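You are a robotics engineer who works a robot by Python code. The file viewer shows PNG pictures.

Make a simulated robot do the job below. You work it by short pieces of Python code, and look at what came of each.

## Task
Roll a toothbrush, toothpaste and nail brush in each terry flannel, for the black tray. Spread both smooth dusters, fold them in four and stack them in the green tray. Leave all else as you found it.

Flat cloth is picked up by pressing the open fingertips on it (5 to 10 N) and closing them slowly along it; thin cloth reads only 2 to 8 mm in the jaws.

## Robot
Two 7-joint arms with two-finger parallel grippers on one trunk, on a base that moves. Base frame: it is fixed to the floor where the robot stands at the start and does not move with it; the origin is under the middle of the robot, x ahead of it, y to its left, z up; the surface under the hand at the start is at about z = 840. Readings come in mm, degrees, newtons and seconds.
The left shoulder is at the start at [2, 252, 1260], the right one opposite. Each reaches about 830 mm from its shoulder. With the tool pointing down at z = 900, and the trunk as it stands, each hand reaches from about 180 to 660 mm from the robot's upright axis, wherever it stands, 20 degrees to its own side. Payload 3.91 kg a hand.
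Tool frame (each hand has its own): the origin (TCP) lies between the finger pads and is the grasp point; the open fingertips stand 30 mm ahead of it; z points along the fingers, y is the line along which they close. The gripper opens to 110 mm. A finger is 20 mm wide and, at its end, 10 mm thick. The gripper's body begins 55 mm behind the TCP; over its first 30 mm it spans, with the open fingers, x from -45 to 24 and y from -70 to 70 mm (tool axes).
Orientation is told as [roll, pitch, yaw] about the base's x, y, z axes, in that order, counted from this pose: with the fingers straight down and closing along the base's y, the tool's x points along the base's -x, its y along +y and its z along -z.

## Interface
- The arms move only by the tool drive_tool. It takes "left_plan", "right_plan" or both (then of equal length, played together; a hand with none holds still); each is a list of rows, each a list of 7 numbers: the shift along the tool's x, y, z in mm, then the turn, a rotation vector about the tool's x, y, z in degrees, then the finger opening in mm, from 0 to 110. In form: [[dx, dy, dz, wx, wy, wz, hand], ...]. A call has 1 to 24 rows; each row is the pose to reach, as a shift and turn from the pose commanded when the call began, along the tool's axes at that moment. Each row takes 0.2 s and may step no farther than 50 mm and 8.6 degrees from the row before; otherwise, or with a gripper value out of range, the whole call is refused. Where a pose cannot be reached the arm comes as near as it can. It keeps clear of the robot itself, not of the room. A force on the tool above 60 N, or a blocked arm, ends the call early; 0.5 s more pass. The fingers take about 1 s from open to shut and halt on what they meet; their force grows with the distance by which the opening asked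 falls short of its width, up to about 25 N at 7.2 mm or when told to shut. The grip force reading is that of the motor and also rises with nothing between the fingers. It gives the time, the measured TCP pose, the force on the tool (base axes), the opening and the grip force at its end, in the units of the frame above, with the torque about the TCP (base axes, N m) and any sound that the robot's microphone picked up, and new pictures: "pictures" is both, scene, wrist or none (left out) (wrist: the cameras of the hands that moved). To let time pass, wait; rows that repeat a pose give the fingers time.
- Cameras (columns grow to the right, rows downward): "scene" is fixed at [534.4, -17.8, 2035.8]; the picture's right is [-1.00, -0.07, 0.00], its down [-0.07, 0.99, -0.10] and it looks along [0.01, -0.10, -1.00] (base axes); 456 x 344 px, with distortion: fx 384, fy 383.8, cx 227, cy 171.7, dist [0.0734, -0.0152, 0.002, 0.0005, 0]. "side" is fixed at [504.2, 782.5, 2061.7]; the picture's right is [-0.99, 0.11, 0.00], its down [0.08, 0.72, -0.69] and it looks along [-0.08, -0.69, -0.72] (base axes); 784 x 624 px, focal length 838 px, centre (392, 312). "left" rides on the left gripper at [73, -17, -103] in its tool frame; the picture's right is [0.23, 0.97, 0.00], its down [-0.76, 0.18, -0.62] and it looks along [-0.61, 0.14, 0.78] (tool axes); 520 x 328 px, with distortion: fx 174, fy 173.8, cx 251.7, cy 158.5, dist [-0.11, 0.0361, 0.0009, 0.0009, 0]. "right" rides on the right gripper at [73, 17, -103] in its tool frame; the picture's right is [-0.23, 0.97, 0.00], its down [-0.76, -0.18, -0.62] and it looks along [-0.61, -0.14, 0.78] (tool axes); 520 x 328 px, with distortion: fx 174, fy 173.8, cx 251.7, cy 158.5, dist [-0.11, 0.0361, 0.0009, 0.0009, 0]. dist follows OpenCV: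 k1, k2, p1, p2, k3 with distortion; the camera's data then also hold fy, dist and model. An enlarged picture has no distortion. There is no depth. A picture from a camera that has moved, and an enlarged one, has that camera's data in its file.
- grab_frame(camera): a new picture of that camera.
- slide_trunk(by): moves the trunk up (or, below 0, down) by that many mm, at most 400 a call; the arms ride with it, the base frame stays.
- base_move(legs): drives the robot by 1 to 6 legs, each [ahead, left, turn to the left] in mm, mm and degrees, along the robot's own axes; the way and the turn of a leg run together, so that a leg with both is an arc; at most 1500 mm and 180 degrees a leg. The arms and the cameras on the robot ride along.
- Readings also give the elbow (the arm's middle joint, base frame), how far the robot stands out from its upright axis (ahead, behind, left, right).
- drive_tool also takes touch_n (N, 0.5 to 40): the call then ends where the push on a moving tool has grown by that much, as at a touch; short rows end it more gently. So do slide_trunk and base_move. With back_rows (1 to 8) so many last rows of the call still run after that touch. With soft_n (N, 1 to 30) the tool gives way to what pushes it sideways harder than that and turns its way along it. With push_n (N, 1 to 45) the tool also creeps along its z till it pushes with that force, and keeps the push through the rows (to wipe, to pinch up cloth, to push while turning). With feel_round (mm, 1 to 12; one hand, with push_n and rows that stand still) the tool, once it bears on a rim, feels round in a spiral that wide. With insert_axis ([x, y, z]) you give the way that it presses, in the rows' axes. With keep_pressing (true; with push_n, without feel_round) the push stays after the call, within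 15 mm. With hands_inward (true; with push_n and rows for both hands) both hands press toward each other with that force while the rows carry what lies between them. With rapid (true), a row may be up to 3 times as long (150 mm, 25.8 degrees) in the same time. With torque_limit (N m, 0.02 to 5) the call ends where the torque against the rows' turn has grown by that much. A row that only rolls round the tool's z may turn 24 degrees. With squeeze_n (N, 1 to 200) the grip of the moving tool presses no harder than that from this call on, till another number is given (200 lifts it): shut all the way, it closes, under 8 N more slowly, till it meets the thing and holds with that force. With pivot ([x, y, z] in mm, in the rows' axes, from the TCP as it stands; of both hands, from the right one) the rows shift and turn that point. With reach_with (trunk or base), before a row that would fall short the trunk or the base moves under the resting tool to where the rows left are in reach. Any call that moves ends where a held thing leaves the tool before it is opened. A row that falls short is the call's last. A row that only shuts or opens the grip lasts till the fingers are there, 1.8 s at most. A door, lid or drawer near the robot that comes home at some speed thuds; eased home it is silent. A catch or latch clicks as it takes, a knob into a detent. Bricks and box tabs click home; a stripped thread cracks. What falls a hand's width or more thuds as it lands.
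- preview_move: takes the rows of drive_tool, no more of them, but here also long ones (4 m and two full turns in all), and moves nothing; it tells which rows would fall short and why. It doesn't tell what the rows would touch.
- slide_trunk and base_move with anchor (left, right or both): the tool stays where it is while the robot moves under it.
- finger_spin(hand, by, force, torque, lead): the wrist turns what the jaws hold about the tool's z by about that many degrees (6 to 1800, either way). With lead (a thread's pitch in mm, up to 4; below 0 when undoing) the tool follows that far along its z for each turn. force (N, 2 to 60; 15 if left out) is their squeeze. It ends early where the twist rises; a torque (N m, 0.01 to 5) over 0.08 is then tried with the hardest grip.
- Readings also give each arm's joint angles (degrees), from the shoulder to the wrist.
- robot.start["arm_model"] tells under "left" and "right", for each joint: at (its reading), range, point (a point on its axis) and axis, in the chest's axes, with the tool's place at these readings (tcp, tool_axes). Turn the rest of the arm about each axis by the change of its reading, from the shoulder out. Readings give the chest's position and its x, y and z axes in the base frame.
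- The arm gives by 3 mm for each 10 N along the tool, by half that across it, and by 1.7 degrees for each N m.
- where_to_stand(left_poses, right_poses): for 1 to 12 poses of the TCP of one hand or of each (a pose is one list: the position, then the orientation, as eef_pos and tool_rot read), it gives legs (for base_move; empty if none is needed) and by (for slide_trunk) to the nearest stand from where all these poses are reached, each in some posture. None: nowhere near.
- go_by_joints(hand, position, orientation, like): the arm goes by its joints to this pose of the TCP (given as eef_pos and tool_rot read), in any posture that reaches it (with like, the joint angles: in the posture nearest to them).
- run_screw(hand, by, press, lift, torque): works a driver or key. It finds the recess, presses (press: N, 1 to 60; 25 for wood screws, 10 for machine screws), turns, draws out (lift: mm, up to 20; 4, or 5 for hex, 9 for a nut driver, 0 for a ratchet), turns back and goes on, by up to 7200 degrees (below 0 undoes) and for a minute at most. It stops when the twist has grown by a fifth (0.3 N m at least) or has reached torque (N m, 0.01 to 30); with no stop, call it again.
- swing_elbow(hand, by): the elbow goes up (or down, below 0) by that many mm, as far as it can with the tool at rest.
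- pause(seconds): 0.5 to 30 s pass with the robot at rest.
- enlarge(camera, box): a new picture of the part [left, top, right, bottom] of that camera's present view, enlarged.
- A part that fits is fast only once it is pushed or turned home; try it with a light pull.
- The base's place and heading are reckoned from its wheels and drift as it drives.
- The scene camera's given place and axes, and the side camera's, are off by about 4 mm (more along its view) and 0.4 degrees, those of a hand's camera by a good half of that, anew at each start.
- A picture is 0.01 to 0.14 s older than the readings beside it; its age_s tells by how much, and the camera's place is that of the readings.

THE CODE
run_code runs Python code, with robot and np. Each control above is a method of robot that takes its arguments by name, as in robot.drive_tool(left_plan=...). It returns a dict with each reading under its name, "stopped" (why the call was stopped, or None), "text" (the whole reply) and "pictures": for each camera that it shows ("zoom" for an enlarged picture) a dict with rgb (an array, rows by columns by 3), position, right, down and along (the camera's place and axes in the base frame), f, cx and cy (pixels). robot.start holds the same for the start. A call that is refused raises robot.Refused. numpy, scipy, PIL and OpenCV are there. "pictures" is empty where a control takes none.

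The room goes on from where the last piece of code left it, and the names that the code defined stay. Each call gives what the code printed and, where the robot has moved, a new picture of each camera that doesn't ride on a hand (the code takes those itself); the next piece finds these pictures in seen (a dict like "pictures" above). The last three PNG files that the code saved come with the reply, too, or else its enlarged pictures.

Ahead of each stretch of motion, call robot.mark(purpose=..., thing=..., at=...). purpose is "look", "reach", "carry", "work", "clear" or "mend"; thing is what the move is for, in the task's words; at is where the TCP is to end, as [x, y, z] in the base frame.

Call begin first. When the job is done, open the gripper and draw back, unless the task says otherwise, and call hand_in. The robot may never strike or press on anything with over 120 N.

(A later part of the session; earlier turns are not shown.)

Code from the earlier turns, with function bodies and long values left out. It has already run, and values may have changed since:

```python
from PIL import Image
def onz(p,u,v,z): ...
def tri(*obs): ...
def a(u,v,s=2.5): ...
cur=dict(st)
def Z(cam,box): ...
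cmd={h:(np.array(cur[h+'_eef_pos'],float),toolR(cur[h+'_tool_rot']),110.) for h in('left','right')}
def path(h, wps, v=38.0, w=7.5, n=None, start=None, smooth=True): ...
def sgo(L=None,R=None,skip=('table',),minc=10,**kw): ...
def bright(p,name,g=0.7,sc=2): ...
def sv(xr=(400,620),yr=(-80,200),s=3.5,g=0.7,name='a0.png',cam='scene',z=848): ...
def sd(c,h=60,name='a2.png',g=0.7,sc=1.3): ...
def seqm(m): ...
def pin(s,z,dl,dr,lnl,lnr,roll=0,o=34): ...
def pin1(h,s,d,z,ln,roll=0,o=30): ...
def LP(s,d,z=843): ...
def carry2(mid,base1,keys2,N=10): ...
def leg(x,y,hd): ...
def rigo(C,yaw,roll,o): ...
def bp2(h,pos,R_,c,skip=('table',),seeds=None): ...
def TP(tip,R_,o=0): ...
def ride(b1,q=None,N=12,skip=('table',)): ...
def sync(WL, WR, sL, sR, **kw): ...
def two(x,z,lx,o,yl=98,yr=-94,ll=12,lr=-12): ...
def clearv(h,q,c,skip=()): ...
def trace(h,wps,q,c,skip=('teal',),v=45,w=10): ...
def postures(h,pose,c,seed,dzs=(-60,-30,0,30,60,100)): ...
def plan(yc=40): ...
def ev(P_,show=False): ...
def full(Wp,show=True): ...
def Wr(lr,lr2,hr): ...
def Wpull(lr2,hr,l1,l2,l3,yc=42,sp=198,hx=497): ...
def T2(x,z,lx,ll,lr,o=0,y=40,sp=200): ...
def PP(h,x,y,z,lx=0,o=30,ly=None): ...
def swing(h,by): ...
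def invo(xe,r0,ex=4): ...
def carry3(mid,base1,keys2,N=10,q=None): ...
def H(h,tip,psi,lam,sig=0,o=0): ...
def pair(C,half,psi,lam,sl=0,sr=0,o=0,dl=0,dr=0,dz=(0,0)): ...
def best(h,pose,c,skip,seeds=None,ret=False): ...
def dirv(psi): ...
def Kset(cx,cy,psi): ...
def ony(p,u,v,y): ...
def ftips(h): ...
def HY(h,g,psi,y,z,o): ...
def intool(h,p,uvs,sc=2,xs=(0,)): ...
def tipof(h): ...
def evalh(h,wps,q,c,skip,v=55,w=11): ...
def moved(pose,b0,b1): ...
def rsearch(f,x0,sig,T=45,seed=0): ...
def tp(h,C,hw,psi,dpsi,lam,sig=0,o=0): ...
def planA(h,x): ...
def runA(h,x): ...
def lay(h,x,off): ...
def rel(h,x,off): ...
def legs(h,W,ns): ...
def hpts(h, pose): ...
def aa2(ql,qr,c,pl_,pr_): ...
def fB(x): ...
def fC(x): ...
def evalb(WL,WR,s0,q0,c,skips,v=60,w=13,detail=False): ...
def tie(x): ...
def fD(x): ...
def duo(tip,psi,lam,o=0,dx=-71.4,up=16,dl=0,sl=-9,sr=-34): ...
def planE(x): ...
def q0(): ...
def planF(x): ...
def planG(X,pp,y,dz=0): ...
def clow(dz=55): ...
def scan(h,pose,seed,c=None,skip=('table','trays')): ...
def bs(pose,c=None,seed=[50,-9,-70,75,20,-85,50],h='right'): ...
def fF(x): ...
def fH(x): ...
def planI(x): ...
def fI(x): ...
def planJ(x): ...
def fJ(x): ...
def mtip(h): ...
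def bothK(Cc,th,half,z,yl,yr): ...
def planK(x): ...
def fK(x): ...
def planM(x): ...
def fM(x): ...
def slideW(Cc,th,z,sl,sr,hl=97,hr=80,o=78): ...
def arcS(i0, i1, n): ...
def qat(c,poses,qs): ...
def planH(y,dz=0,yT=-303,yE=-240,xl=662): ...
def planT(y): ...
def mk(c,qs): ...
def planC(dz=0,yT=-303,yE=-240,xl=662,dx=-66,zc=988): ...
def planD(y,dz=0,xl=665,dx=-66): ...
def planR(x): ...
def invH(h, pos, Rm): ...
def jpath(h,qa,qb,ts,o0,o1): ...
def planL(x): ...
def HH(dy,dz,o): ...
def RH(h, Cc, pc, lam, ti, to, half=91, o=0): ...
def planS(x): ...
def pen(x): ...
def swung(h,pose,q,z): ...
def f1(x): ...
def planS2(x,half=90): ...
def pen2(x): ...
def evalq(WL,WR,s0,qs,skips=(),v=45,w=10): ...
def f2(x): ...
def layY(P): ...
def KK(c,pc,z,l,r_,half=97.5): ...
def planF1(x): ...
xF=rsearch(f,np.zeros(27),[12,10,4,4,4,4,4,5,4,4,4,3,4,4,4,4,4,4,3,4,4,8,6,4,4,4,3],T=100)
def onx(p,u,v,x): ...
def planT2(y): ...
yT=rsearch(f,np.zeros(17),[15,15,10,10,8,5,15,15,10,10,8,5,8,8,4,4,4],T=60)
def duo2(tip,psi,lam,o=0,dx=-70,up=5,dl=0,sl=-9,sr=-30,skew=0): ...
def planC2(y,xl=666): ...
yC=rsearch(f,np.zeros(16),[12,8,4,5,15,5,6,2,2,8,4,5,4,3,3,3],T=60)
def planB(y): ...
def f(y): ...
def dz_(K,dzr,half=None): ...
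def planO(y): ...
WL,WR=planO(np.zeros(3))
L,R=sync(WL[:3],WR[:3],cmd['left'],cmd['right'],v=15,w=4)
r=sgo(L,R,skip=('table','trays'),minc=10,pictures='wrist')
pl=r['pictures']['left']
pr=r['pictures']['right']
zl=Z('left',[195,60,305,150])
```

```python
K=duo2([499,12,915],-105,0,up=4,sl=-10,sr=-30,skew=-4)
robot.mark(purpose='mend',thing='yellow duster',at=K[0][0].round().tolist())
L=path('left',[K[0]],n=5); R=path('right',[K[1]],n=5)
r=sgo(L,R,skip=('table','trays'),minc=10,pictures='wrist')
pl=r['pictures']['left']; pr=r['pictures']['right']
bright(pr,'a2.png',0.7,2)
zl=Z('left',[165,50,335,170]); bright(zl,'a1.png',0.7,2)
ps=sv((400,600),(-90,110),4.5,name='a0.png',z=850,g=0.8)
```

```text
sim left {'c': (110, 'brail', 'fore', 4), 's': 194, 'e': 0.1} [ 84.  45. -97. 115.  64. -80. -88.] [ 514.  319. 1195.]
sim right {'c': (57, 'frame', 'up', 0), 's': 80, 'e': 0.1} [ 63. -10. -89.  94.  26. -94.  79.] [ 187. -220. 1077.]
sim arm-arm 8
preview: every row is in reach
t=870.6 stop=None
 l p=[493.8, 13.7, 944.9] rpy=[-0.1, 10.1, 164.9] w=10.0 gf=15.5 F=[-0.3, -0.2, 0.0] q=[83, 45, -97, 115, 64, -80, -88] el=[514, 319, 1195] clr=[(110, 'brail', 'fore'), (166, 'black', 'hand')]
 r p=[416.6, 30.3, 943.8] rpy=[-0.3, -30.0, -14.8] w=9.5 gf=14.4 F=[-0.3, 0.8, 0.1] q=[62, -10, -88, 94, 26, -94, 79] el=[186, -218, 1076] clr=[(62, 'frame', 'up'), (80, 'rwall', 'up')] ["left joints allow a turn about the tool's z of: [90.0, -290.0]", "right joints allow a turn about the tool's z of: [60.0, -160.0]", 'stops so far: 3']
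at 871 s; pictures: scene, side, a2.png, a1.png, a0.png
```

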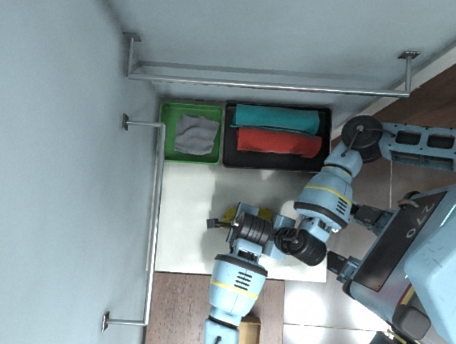

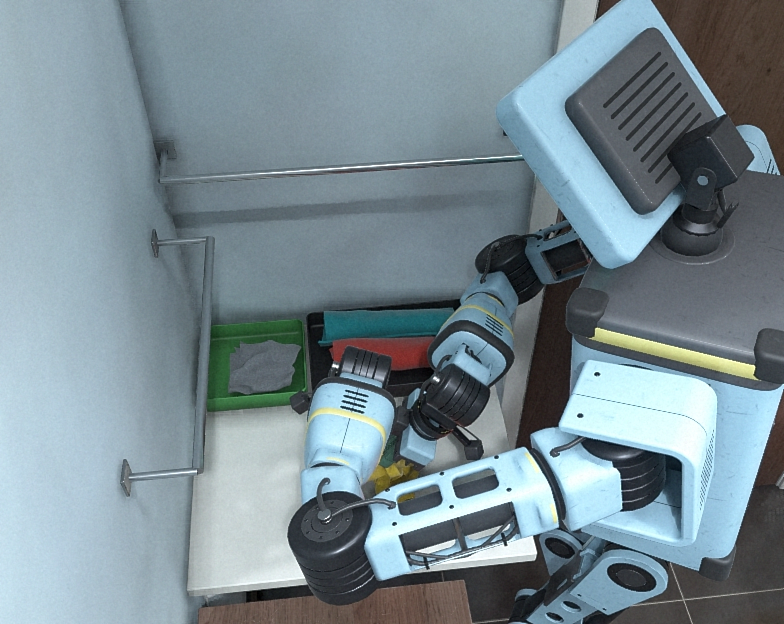

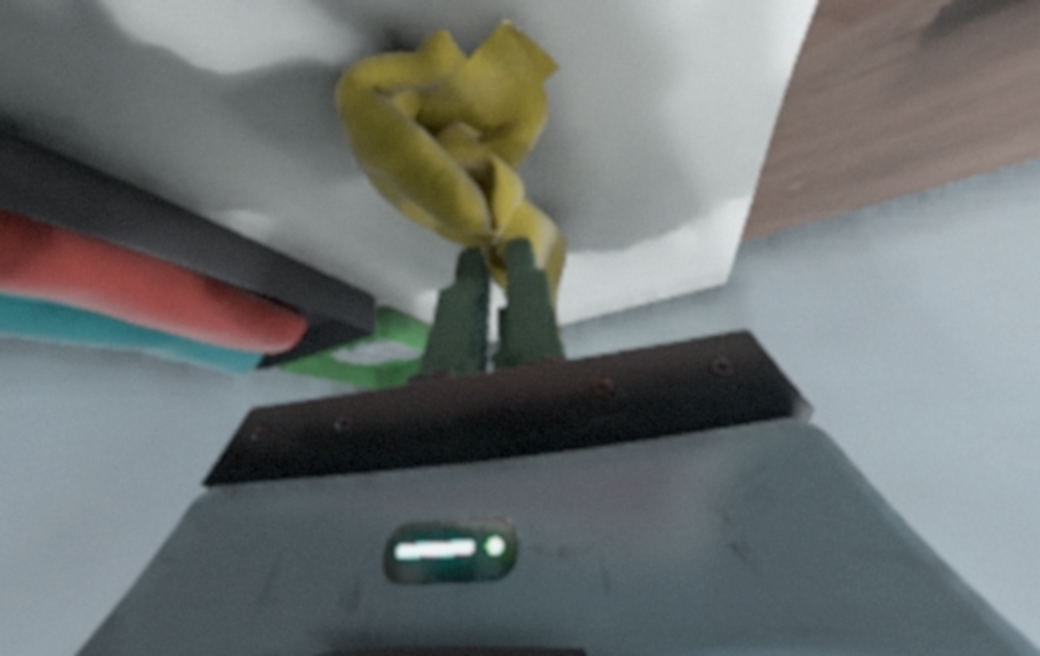

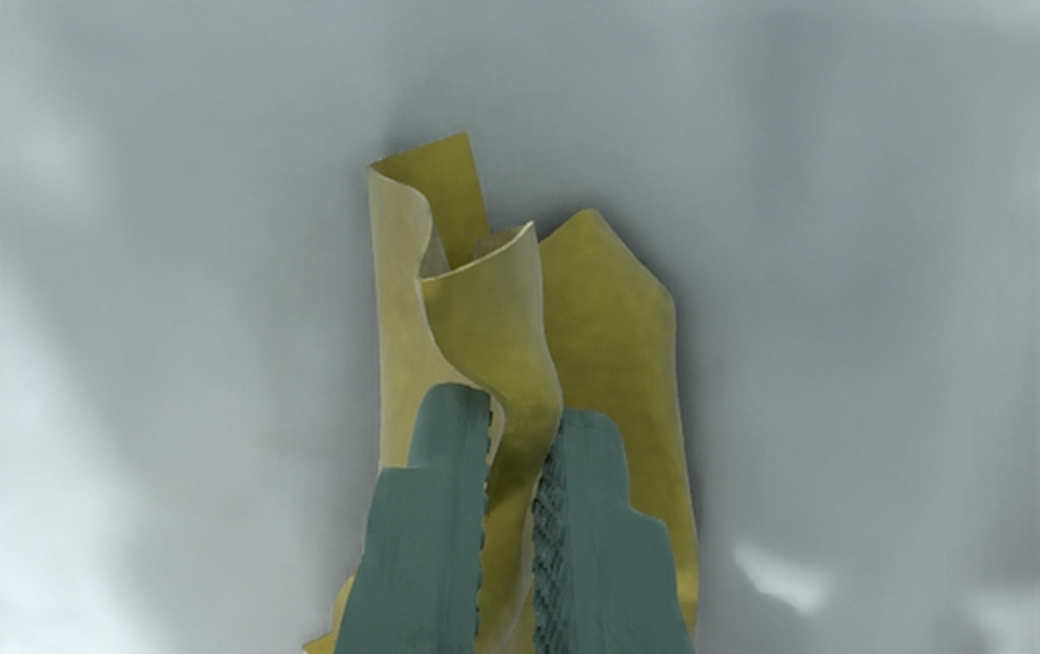

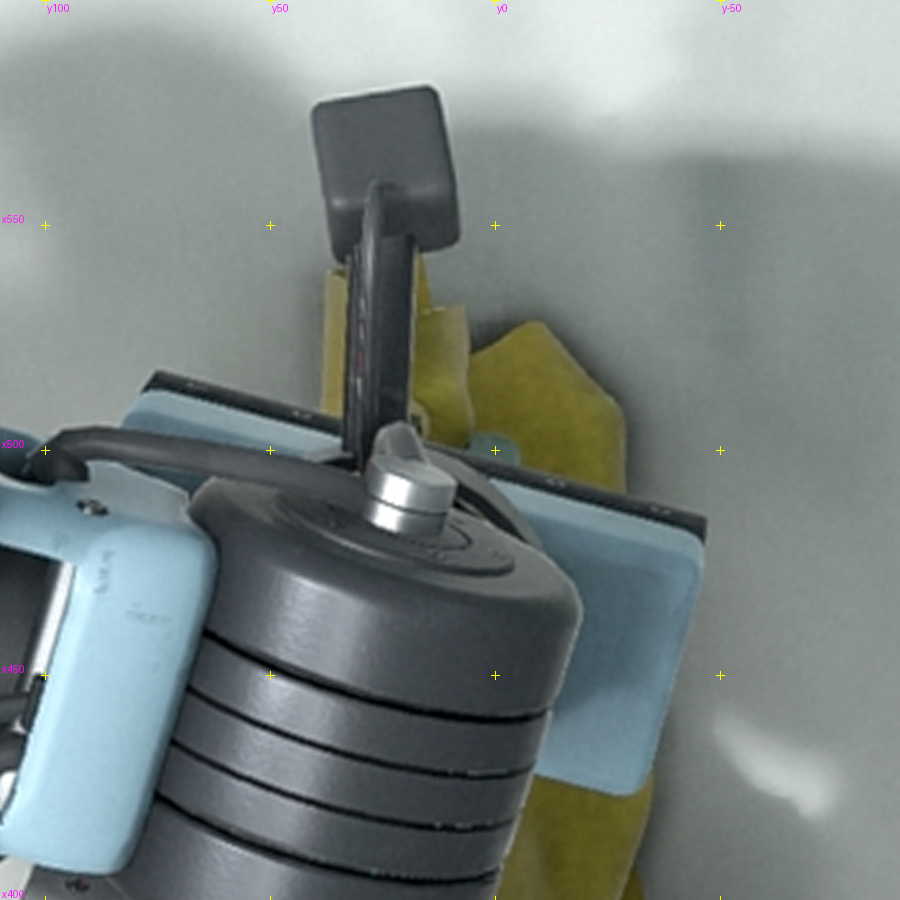

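```python
def planP(y):
    K=[duo2([508+y[0],50,1000],-104+y[1],0,up=5,sl=-8,sr=-30+y[2],skew=-4),
       duo2([508+y[0],62,975],-104+y[1],2,up=5,sl=-8,sr=-30+y[2],skew=-4),
       duo2([502+y[0],42,950],-104+y[1],5,up=5,sl=-8,sr=-30+y[2],skew=-4),
       duo2([489+y[0],-8,932],-104+y[1],8+y[3],up=5,sl=-8,sr=-28+y[4],skew=-4),
       duo2([478+y[0],-52,892],-104+y[1],8+y[5],up=5,sl=-8,sr=-27+y[4],skew=-4),
       duo2([470+y[0],-84,853],-104+y[1],8+y[5],up=5,sl=-8,sr=-26+y[4],skew=-4)]
    return [k[0] for k in K],[k[1] for k in K]
WL,WR=planP(np.zeros(6)); evalb(WL,WR,cmd,q0(),None,('table',),v=25,w=6,detail=True);
```

```text
0 (54, 'err') (-19, 'j2') 35 [92, 53, -91, 122, 76, -87, -92] [68, -18, -81, 93, 32, -103, 78] [215, -185, 1116]
1 (51, 'err') (-19, 'j2') 38 [89, 54, -93, 122, 73, -86, -92] [66, -18, -84, 92, 30, -99, 79] [209, -181, 1103]
2 (54, 'err') (-1, 'j2') 38 [88, 47, -96, 118, 70, -87, -89] [63, -12, -85, 96, 28, -95, 80] [193, -209, 1084]
3 (54, 'err') (24, 'frame up') 34 [86, 36, -97, 110, 70, -89, -86] [61, -2, -83, 103, 30, -91, 78] [166, -261, 1069]
4 (54, 'err') (-12, 'frame up') 32 [83, 27, -98, 100, 67, -87, -85] [59, 6, -84, 105, 29, -85, 76] [135, -297, 1056]
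5 (54, 'err') (-33, 'frame up') 30 [79, 20, -100, 91, 65, -84, -86] [57, 12, -85, 104, 29, -79, 73] [110, -318, 1047]
at 871 s; pictures: none, as the robot has not moved
```

```python
ps=robot.grab_frame(camera='side')['pictures']['side']
Image.fromarray(ps['rgb']).save('a0.png')
p=sd([480,10,880],h=150,name='a1.png',g=0.8,sc=1.0)
pl=robot.grab_frame(camera='left')['pictures']['left']; pr=robot.grab_frame(camera='right')['pictures']['right']
im=np.vstack([pl['rgb'],pr['rgb']]); I=Image.fromarray((255*(im/255.)**0.7).astype(np.uint8)).resize((936,1180),Image.LANCZOS); I.save('a2.png')
print(mtip('left'),mtip('right'),cur['left_gripper_width'] if 'left_gripper_width' in cur else [k for k in cur.keys()])
```

```text
[498.89298547  12.38003941 915.36494959] [431.06202689  26.31649859 917.81959402] ['stopped', 'text', 'time', 'left_eef_pos', 'left_tool_rot', 'left_contact_force', 'left_moment', 'left_width', 'left_gripper_force', 'left_joint angles', 'left_elbow', 'right_eef_pos', 'right_tool_rot', 'right_contact_force', 'right_moment', 'right_width', 'right_gripper_force', 'right_joint angles', 'right_elbow', 'trunk travel left (down, up)', 'robot x, y, heading', 'stands out', 'chest position', 'chest axes', 'pictures', 'arm_model', 'stops so far', 'stopped in leg 1', "right joints allow a turn about the tool's z of", 'stopped in row 6 (right hand)', 'left_mean force', 'right_mean force', "left joints allow a turn about the tool's z of", 'the right forearm leant on something, up to 17 N', 'stopped in row 11 (right hand)', 'the right forearm leant on something, up to 5 N', 'stopped in row 7 (left hand)', 'right_still pressing with', 'stopped in row 1 (left hand)', 'stopped in row 4 (left hand)', 'stopped in row 3 (left hand)', 'stopped in row 5 (right hand)', 'cut short',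 'stopped in row 9 (right hand)', 'the right forearm leant on something, up to 16 N', 'stopped in row 7 (right hand)']
at 871 s; pictures: a0.png, a1.png, a2.png
```

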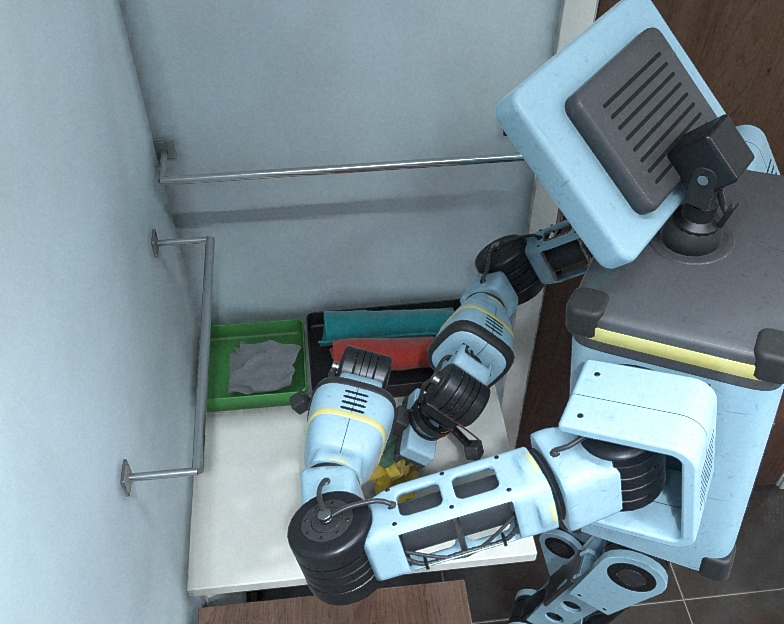

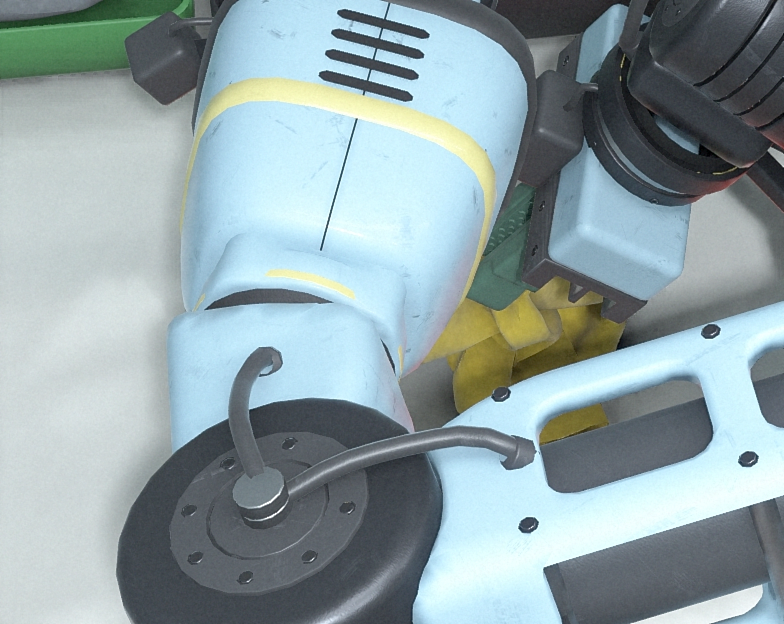

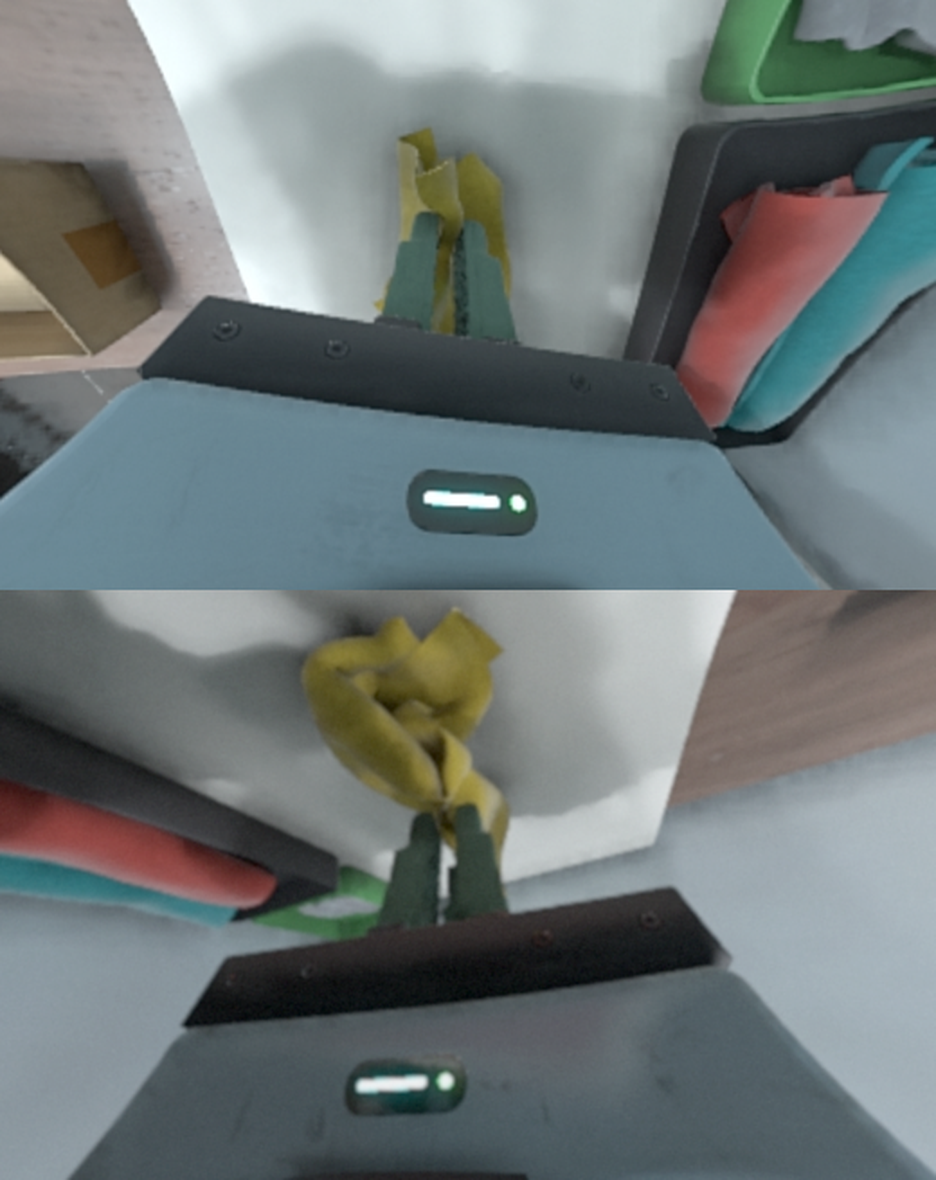

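```python
zr=Z('right',[150,0,330,130]); bright(zr,'a0.png',0.6,1.8)
zl=Z('left',[180,50,320,180]); bright(zl,'a1.png',0.6,1.6)
p=sv((330,600),(-100,130),3.2,name='a2.png')
print(zr['rgb'].shape, zr['position'],zr['along'])
```

```text
(327, 520, 3) [309.77101331  76.61692931 996.00226724] [ 0.8486 -0.3748 -0.3734]
at 871 s; pictures: a0.png, a1.png, a2.png
```

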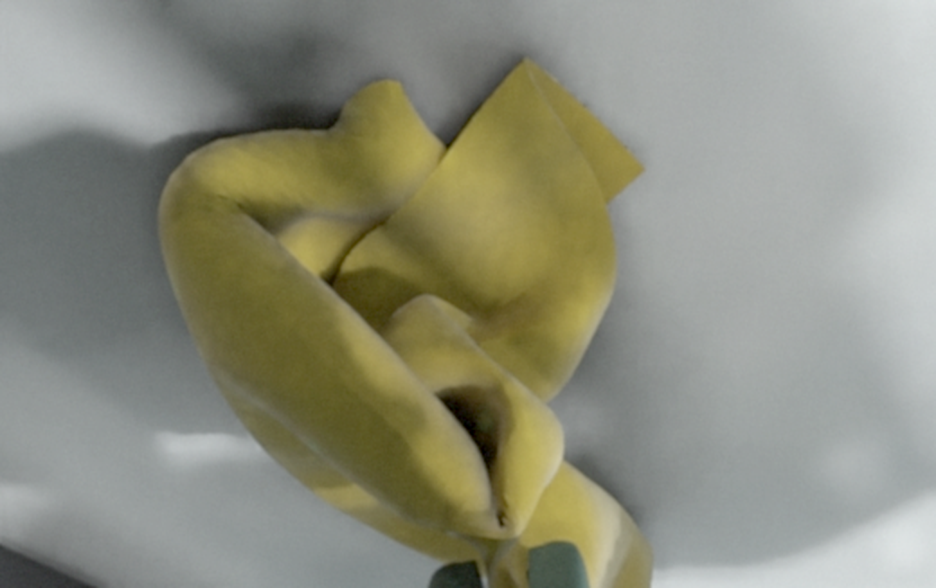

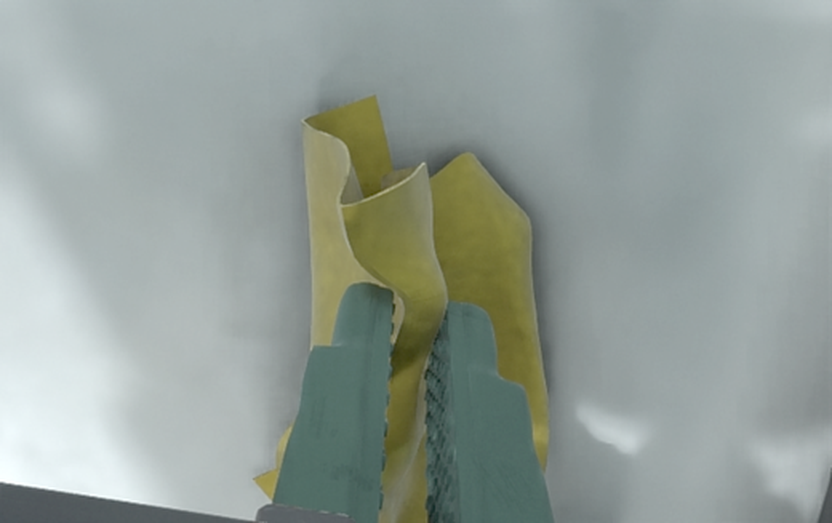

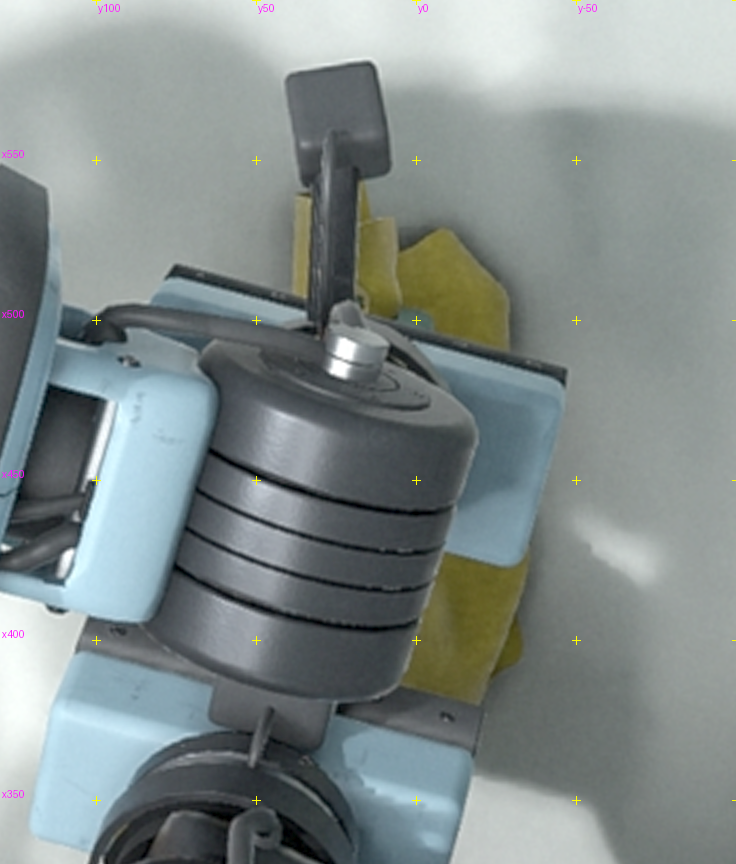

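```python
print(onz(zr,*a(645,165,1.8),842), onz(zr,*a(527,60,1.8),848), onz(zr,*a(395,82,1.8),848),onz(zr,*a(170,190,1.8),860))
print(onz(zl,*a(375,96,1.6),842),onz(zl,*a(470,153,1.6),850))
def plan9(y):
    ps=-92+y[0]; e=dirv(ps+90+y[1]); P0=np.array([478+y[2],5+y[3],0.])
    K=[duo2(P0+[0,0,1025],ps,y[4],up=4,sl=-9,sr=-30,skew=-4),
       duo2(P0+e*10+[0,0,1005],ps,y[4],up=4,sl=-8,sr=-30,skew=-4),
       duo2(P0+e*65+[0,0,985],ps+y[5]*.4,y[4]*.5+y[6]*.5,up=4,sl=-8+y[7]*.6,sr=-30+y[8]*.6,skew=-4),
       duo2(P0+e*125+[0,0,920],ps+y[5]*.7,y[6],up=4,sl=-8+y[7],sr=-30+y[8],skew=-4),
       duo2(P0+e*178+[0,0,862],ps+y[5],y[6],up=4,sl=-8+y[7],sr=-30+y[8],skew=-4)]
    return [k[0] for k in K],[k[1] for k in K]
WL,WR=plan9(np.zeros(9))
o,q=evalb(WL,WR,cmd,q0(),None,('table',),v=45,w=10,detail=True)
```

```text
[411.73899604  73.31234219 842.        ] [381.00332739  60.38232459 848.        ] [372.50017387  38.87931828 848.        ] [361.1207474   -1.31047321 860.        ]
[545.12146492  18.76995718 842.        ] [529.40693321  -7.91802654 850.        ]
0 (54, 'err') (19, 'frame up') 34 [93, 43, -88, 120, 78, -93, -72] [71, -4, -78, 111, 39, -102, 69] [196, -267, 1121]
1 (54, 'err') (19, 'frame up') 38 [91, 43, -89, 118, 77, -91, -75] [70, -4, -80, 108, 38, -98, 68] [192, -266, 1114]
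2 (54, 'err') (26, 'frame up') 38 [90, 44, -90, 108, 75, -87, -85] [71, -7, -80, 94, 37, -90, 61] [201, -251, 1119]
3 (48, 'brail fore') (16, 'j2') 38 [84, 41, -92, 92, 72, -79, -95] [68, -12, -83, 74, 35, -76, 54] [206, -217, 1108]
4 (30, 'bwall hand') (-651, 'err') 38 [80, 36, -93, 74, 72, -71, -106] [69, -19, -86, 47, 38, -61, 50] [217, -178, 1117]
at 871 s; pictures: none, as the robot has not moved
```

```python
print(np.round(xF,1)); print(np.round(yT,1),np.round(yC,1))
def planH(y):
    ps=-32+y[0]; e=dirv(ps+8); P0=np.array([440+y[1],65+y[2],0.]); so=y[3]; sp=y[4]
    D=lambda P,p_,l,k=1: duo2(P,p_,l,up=4,sl=-9+so*k,sr=-30+(so+sp)*k,skew=-4)
    K=[duo2([485+y[5],25+y[6],990],-80+y[7],y[8],up=4,sl=-10+y[9],sr=-30+y[9],skew=-4),
       D(P0+[0,0,1032],ps,-10+y[10]),
       D(P0+e*12+[0,0,1005],ps,-10+y[10]),
       D(P0+e*60+[0,0,962],ps,-16+y[11]),
       D(P0+e*105+[0,0,935],ps,-22+y[12]),
       D(P0+e*145+[0,0,895],ps,-28+y[13]),
       D(P0+e*172+[0,0,860],ps,-32+y[13])]
    return [k[0] for k in K],[k[1] for k in K]
WL,WR=planH(np.zeros(14))
o,q=evalb(WL,WR,cmd,q0(),None,('table',),v=45,w=10,detail=True)
Q0=q0()
def fH(y):
    o,q=evalb(*planH(y),cmd,Q0,None,('table',),v=70,w=16)
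    m=np.minimum(o,35)
    return m.min()+0.05*m.mean()-0.004*(y[[0,3,4,7,8,9,10,11,12,13]]**2).sum()-0.001*(y[[1,2,5,6]]**2).sum()
yH=rsearch(fH,np.zeros(14),[8,15,15,5,4,15,15,8,6,5,6,6,6,6],T=50); print(yH.round(1))
o,q=evalb(*planH(yH),cmd,q0(),None,('table',),v=45,w=10,detail=True)
```

```text
[  3.    5.7   1.8 -10.5   0.8  -1.   -0.    0.8  -0.1   0.1  -1.   -2.
  -0.1  -0.2   4.1  -0.6   1.    0.2  -0.1  -9.3   1.2   2.5  -6.9  -0.1
  -8.1   0.6   1. ]
[-0.4 -2.  -1.1  3.1 13.  -2.1 -1.6  2.5 21.5  0.  -3.   4.7  6.1 -0.7
 -1.1  0.2 -2.4] [-5.4  6.8 -0.1  6.3 -5.6 -6.   8.5 -0.7 -3.7 -0.8  1.6 -3.6  1.3 -1.7
  0.7  0.5]
0 (54, 'err') (0, 'frame up') 32 [89, 45, -90, 121, 73, -93, -61] [71, 0, -82, 109, 41, -89, 58] [185, -285, 1116]
1 (31, 'jl') (-53, 'frame up') 28 [89, 48, -84, 136, 76, -102, -3] [81, 9, -81, 111, 63, -73, 7] [175, -339, 1170]
2 (42, 'jl') (-53, 'frame up') 36 [86, 48, -86, 133, 71, -100, -5] [79, 9, -83, 108, 61, -70, 4] [171, -338, 1156]
3 (54, 'err') (-50, 'frame up') 36 [82, 48, -90, 126, 58, -93, -9] [76, 8, -87, 100, 54, -63, -1] [169, -330, 1140]
4 (54, 'err') (-41, 'frame up') 36 [80, 47, -93, 120, 49, -86, -11] [75, 6, -89, 91, 49, -57, -6] [172, -320, 1132]
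5 (54, 'err') (-27, 'frame up') 36 [76, 45, -95, 112, 38, -79, -11] [72, 3, -91, 81, 42, -49, -9] [174, -302, 1115]
6 (54, 'err') (2, 'frame up') 36 [73, 43, -97, 104, 31, -72, -9] [69, 0, -93, 71, 37, -42, -11] [176, -283, 1100]
evals 231 score 28.4
[-15.6   6.8  48.6  10.3   0.8 -11.8  10.8  -1.1  -0.9  10.5  11.6   1.2
  -7.1   5.5]
0 (54, 'err') (32, 'frame up') 33 [88, 50, -88, 120, 82, -88, -68] [71, -6, -79, 102, 49, -98, 56] [200, -254, 1120]
1 (42, 'jl') (32, 'frame up') 33 [90, 63, -84, 133, 90, -92, -35] [76, -8, -75, 99, 64, -92, 25] [214, -250, 1149]
2 (54, 'err') (34, 'frame up') 37 [88, 62, -86, 130, 86, -89, -37] [74, -7, -77, 97, 62, -89, 22] [208, -254, 1137]
3 (51, 'jl') (34, 'frame up') 36 [81, 64, -89, 131, 64, -75, -36] [75, -7, -87, 95, 48, -86, 21] [209, -253, 1139]
4 (54, 'err') (38, 'frame up') 36 [74, 64, -91, 128, 44, -62, -31] [76, -8, -95, 91, 35, -83, 22] [212, -247, 1140]
5 (54, 'err') (36, 'frame up') 36 [75, 55, -92, 113, 53, -61, -38] [74, -7, -93, 79, 41, -72, 14] [205, -251, 1127]
6 (54, 'err') (39, 'j2') 36 [71, 52, -93, 106, 46, -54, -37] [71, -8, -97, 72, 36, -66, 13] [203, -240, 1115]
at 871 s; pictures: none, as the robot has not moved
```

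```python
for t in scan('right',cmd['right'],Q0['right'],None,skip=('table',))[::2]: print(t)
for z in (1030,990):
    qs=dict(Q0); qs['right']=swung('right',cmd['right'],Q0['right'],z); print(z,qs['right'])
    y=yH.copy(); y[0]=-3; y[2]=20
    o,q=evalb(*planH(y),cmd,qs,None,('table',),v=45,w=10,detail=True)
```

```text
(-36, (21, 'rrail', 'up'), 58, [104, -21, -121, 94, 61, -63, 112], [247, -191, 1279])
(-36, (21, 'rrail', 'up'), 58, [104, -21, -121, 94, 61, -63, 112], [247, -191, 1279])
(-36, (21, 'rrail', 'up'), 58, [104, -21, -121, 94, 61, -63, 112], [247, -191, 1279])
(-36, (21, 'rrail', 'up'), 58, [104, -21, -121, 94, 61, -63, 112], [247, -191, 1279])
(-36, (21, 'rrail', 'up'), 58, [104, -21, -121, 94, 61, -63, 112], [247, -191, 1279])
(-36, (21, 'rrail', 'up'), 58, [104, -21, -121, 94, 61, -63, 112], [247, -191, 1279])
(-36, (21, 'rrail', 'up'), 58, [104, -21, -121, 94, 61, -63, 112], [247, -191, 1279])
(-36, (21, 'rrail', 'up'), 58, [104, -21, -121, 94, 61, -63, 112], [247, -191, 1279])
(-36, (21, 'rrail', 'up'), 58, [104, -21, -121, 94, 61, -63, 112], [247, -191, 1279])
(-36, (21, 'rrail', 'up'), 58, [104, -21, -121, 94, 61, -63, 112], [247, -191, 1279])
(-36, (21, 'rrail', 'up'), 58, [104, -21, -121, 94, 61, -63, 112], [247, -191, 1279])
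(-36, (21, 'rrail', 'up'), 58, [104, -21, -121, 94, 61, -63, 112], [247, -191, 1279])
(-36, (21, 'rrail', 'up'), 58, [104, -21, -121, 94, 61, -63, 112], [247, -191, 1279])
(-36, (21, 'rrail', 'up'), 58, [104, -21, -121, 94, 61, -63, 112], [247, -191, 1279])
(-36, (21, 'rrail', 'up'), 58, [104, -21, -121, 94, 61, -63, 112], [247, -191, 1279])
(-21, (7, 'rrail', 'up'), 74, [99, -18, -118, 94, 57, -68, 109], [245, -205, 1256])
(-6, (1, 'rrail', 'up'), 90, [94, -16, -114, 94, 53, -73, 105], [241, -217, 1230])
(6, (11, 'rrail', 'up'), 97, [89, -14, -110, 94, 49, -77, 101], [236, -226, 1203])
(16, (26, 'rrail_s', 'up'), 97, [83, -12, -105, 94, 45, -81, 97], [228, -231, 1176])
(23, (43, 'rrail_s', 'up'), 97, [78, -11, -101, 94, 41, -85, 93], [220, -233, 1149])
(28, (51, 'frame', 'up'), 97, [73, -10, -97, 94, 36, -89, 89], [209, -232, 1123])
(30, (54, 'frame', 'up'), 97, [68, -10, -93, 94, 31, -92, 84], [198, -227, 1099])
(31, (61, 'frame', 'up'), 90, [62, -10, -88, 94, 26, -95, 79], [186, -219, 1076])
(30, (65, 'frame', 'up'), 85, [60, -10, -86, 94, 24, -96, 77], [180, -215, 1065])
(27, (77, 'frame', 'up'), 73, [55, -11, -82, 94, 18, -98, 72], [167, -203, 1046])
(22, (91, 'frame', 'up'), 59, [50, -11, -78, 94, 13, -99, 66], [153, -189, 1028])
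(15, (92, 'black', 'up'), 44, [45, -13, -74, 94, 8, -100, 61], [140, -173, 1012])
(6, (89, 'black', 'up'), 27, [40, -14, -70, 94, 2, -101, 56], [126, -155, 1000])
(-5, (91, 'black', 'up'), 10, [35, -16, -67, 94, -3, -100, 50], [112, -135, 989])
(-18, (99, 'black', 'up'), -8, [31, -18, -63, 94, -9, -100, 45], [99, -114, 982])
(-33, (113, 'black', 'up'), -26, [26, -20, -59, 94, -14, -99, 40], [86, -91, 978])
(-36, (117, 'black', 'up'), -30, [25, -21, -59, 94, -16, -98, 38], [83, -86, 977])
(-36, (117, 'black', 'up'), -30, [25, -21, -59, 94, -16, -98, 38], [83, -86, 977])
(-36, (117, 'black', 'up'), -30, [25, -21, -59, 94, -16, -98, 38], [83, -86, 977])
(-36, (117, 'black', 'up'), -30, [25, -21, -59, 94, -16, -98, 38], [83, -86, 977])
(-36, (117, 'black', 'up'), -30, [25, -21, -59, 94, -16, -98, 38], [83, -86, 977])
(-36, (117, 'black', 'up'), -30, [25, -21, -59, 94, -16, -98, 38], [83, -86, 977])
(-36, (117, 'black', 'up'), -30, [25, -21, -59, 94, -16, -98, 38], [83, -86, 977])
(-36, (117, 'black', 'up'), -30, [25, -21, -59, 94, -16, -98, 38], [83, -86, 977])
(-36, (117, 'black', 'up'), -30, [25, -21, -59, 94, -16, -98, 38], [83, -86, 977])
(-36, (117, 'black', 'up'), -30, [25, -21, -59, 94, -16, -98, 38], [83, -86, 977])
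(-36, (117, 'black', 'up'), -30, [25, -21, -59, 94, -16, -98, 38], [83, -86, 977])
(-36, (117, 'black', 'up'), -30, [25, -21, -59, 94, -16, -98, 38], [83, -86, 977])
(-36, (117, 'black', 'up'), -30, [25, -21, -59, 94, -16, -98, 38], [83, -86, 977])
(-36, (117, 'black', 'up'), -30, [25, -21, -59, 94, -16, -98, 38], [83, -86, 977])
1030 [ 50. -11. -78.  94.  13. -99.  66.]
0 (54, 'err') (28, 'j2') 33 [88, 50, -88, 120, 82, -88, -68] [65, -8, -75, 102, 43, -103, 52] [191, -240, 1093]
1 (54, 'err') (20, 'frame up') 30 [90, 58, -84, 130, 89, -92, -20] [73, -5, -69, 96, 66, -95, 4] [201, -267, 1133]
2 (54, 'err') (19, 'frame up') 37 [88, 57, -86, 127, 86, -90, -22] [71, -4, -71, 93, 65, -92, 1] [196, -267, 1122]
3 (54, 'err') (15, 'frame up') 36 [82, 59, -89, 128, 63, -79, -21] [71, -3, -79, 92, 48, -83, -1] [192, -270, 1116]
4 (54, 'err') (16, 'frame up') 36 [76, 59, -92, 126, 42, -69, -16] [70, -3, -86, 89, 34, -76, 0] [191, -266, 1111]
5 (54, 'err') (25, 'frame up') 36 [76, 53, -93, 111, 51, -65, -25] [69, -6, -84, 73, 42, -67, -10] [195, -250, 1108]
6 (54, 'err') (37, 'j2') 36 [73, 50, -94, 104, 44, -58, -24] [67, -9, -87, 63, 37, -59, -12] [196, -233, 1098]
990 [  35.  -16.  -67.   94.   -3. -100.   50.]
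0 (54, 'err') (-52, 'rrail up') 33 [88, 50, -88, 120, 82, -88, -68] [97, -6, -100, 102, 69, -74, 71] [226, -272, 1255]
1 (54, 'err') (-53, 'rrail up') 30 [90, 58, -84, 130, 89, -92, -20] [98, -1, -94, 96, 89, -67, 10] [214, -299, 1265]
2 (54, 'err') (-43, 'rrail up') 37 [88, 57, -86, 127, 86, -90, -22] [96, -1, -96, 93, 88, -65, 7] [215, -297, 1249]
3 (54, 'err') (-46, 'rrail up') 36 [82, 59, -89, 128, 63, -79, -21] [96, -4, -105, 92, 69, -60, 14] [221, -283, 1245]
4 (54, 'err') (-38, 'rrail up') 36 [76, 59, -92, 126, 42, -69, -16] [95, -7, -112, 89, 51, -58, 21] [227, -266, 1234]
5 (54, 'err') (-17, 'rrail up') 36 [76, 53, -93, 111, 51, -65, -25] [90, -9, -112, 73, 63, -49, 6] [228, -254, 1206]
6 (54, 'err') (30, 'j2') 36 [73, 50, -94, 104, 44, -58, -24] [79, -10, -105, 63, 51, -50, -1] [218, -240, 1151]
at 871 s; pictures: none, as the robot has not moved
```

```python
WL,WR=planH(yH)
L,R=sync(WL[:2],WR[:2],cmd['left'],cmd['right'],v=26,w=5.5); print(len(L))
robot.mark(purpose='mend',thing='yellow duster',at=[float(v) for v in WL[1][0]])
r=sgo(L,R)
print(mtip('left'),mtip('right'),cur['left_width'],cur['right_width'],cur['right_elbow'])
zr=Z('right',[140,0,380,170]); bright(zr,'a0.png',0.6,1.6)
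zl=Z('left',[140,20,380,190]); bright(zl,'a1.png',0.6,1.6)
p=sd([430,80,940],h=130,name='a2.png',g=0.8,sc=1.0)
```

```text
12
sim left {'c': (95, 'brail', 'fore', 4), 's': 161, 'e': 0.3} [ 91.  63. -84. 133.  90. -92. -35.] [ 491.  419. 1242.]
sim right {'c': (27, 'frame', 'up', 4), 's': 96, 'e': 0} [ 76.  -8. -75.  99.  64. -92.  25.] [ 214. -249. 1148.]
sim arm-arm 7
preview: every row is in reach
t=873.6 stop=None
 l p=[447.4, 113.2, 1062.0] rpy=[-1.5, -1.1, -137.5] w=9.2 gf=16.7 F=[-1.2, -1.3, 0.0] q=[91, 63, -84, 133, 90, -92, -35] el=[491, 418, 1243] clr=[(118, 'brail', 'fore'), (205, 'bwall', 'up')]
 r p=[392.5, 56.5, 1063.2] rpy=[1.5, -18.8, 42.1] w=9.5 gf=14.8 F=[0.5, 1.7, 0.2] q=[76, -9, -75, 98, 64, -93, 24] el=[215, -247, 1146] clr=[(37, 'frame', 'up'), (40, 'rrail', 'up')] ["left joints allow a turn about the tool's z of: [130.0, -200.0]", "right joints allow a turn about the tool's z of: [110.0, -170.0]", 'stops so far: 3']
[ 446.44498363  113.39003533 1032.01580699] [ 399.14445097   63.56212381 1034.81025399] 9.2 9.5 [215.1, -247.0, 1145.9]
at 875 s; pictures: scene, side, a0.png, a1.png, a2.png
```

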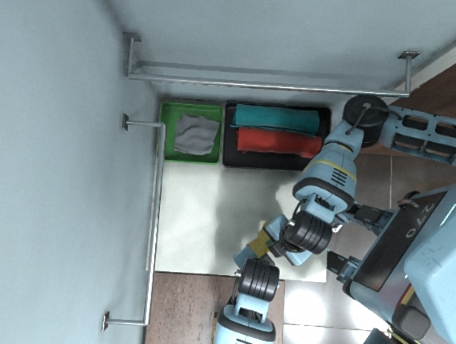

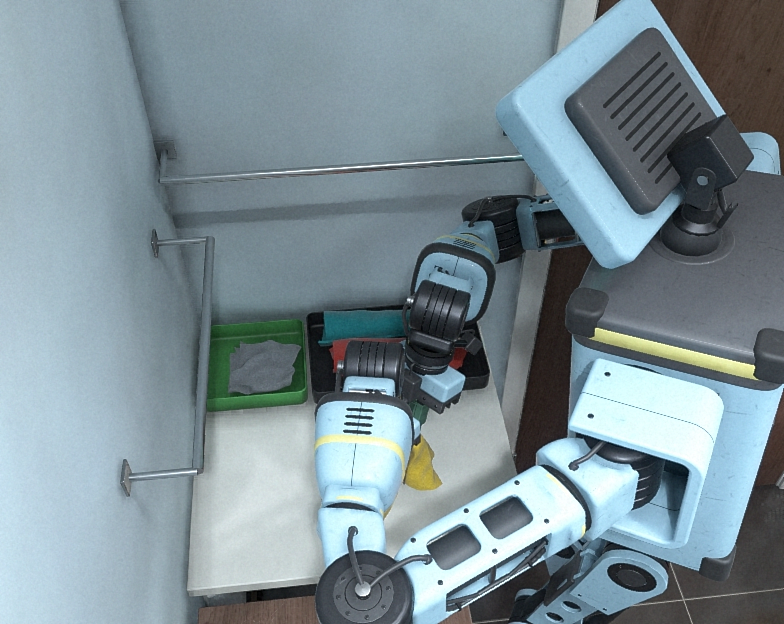

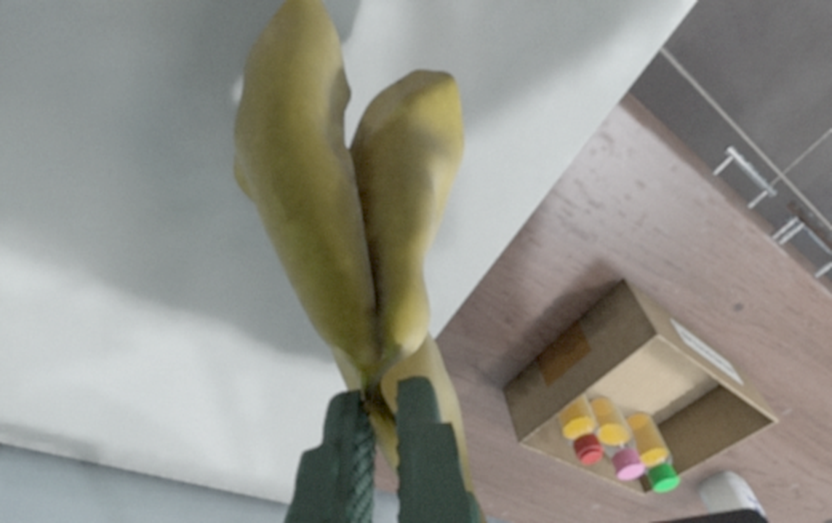

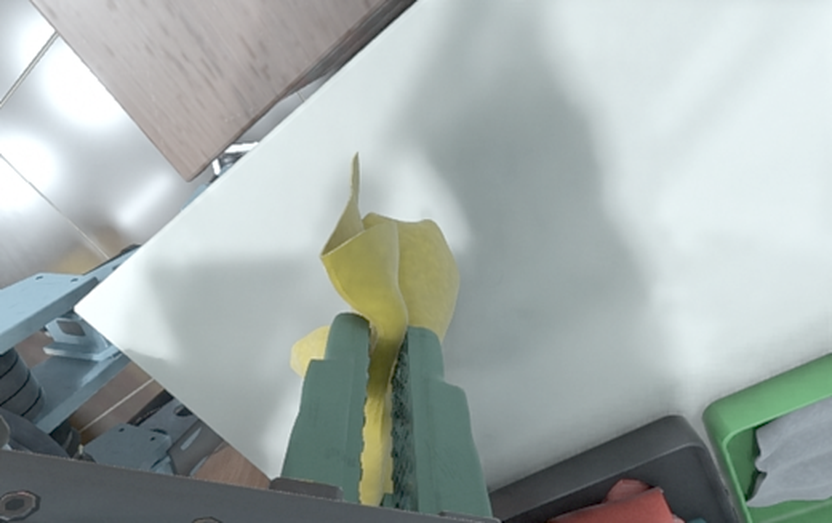

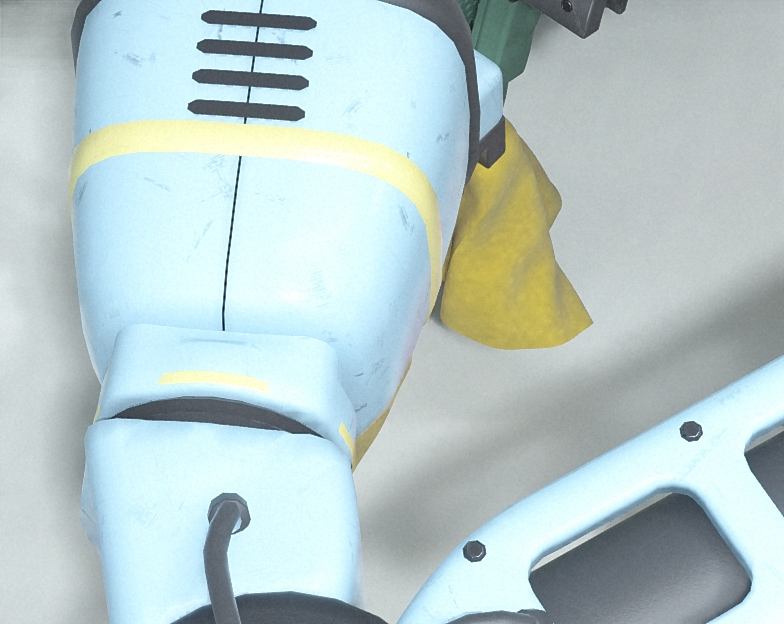

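```python
for (u,v),(u2,v2) in [((593,323),(420,70)),((593,323),(455,76)),((560,200),(425,330))]:
    print(tri((p,u,v),(zr,*a(u2,v2,1.6))))
pr=robot.grab_frame(camera='right')['pictures']['right']; pl=robot.grab_frame(camera='left')['pictures']['left']
zr2=Z('right',[170,0,310,110]); bright(zr2,'a0.png',0.55,1.8)
zl2=Z('left',[195,55,295,145]); bright(zl2,'a1.png',0.8,1.8)
p3=sv((300,560),(-60,200),3.2,name='a2.png',z=940)
print(pr['position'],pl['position'])
```

```text
(array([347.4,  66.4, 889.8]), [3.6, 3.6])
(array([344.7,  75. , 901.2]), [1.0, 1.0])
(array([ 374.2,   77.4, 1005.6]), [12.7, 12.7])
[ 3.0660e+02 -7.0000e-01  1.1369e+03] [ 492.6  174.7 1164.3]
at 875 s; pictures: a0.png, a1.png, a2.png
```

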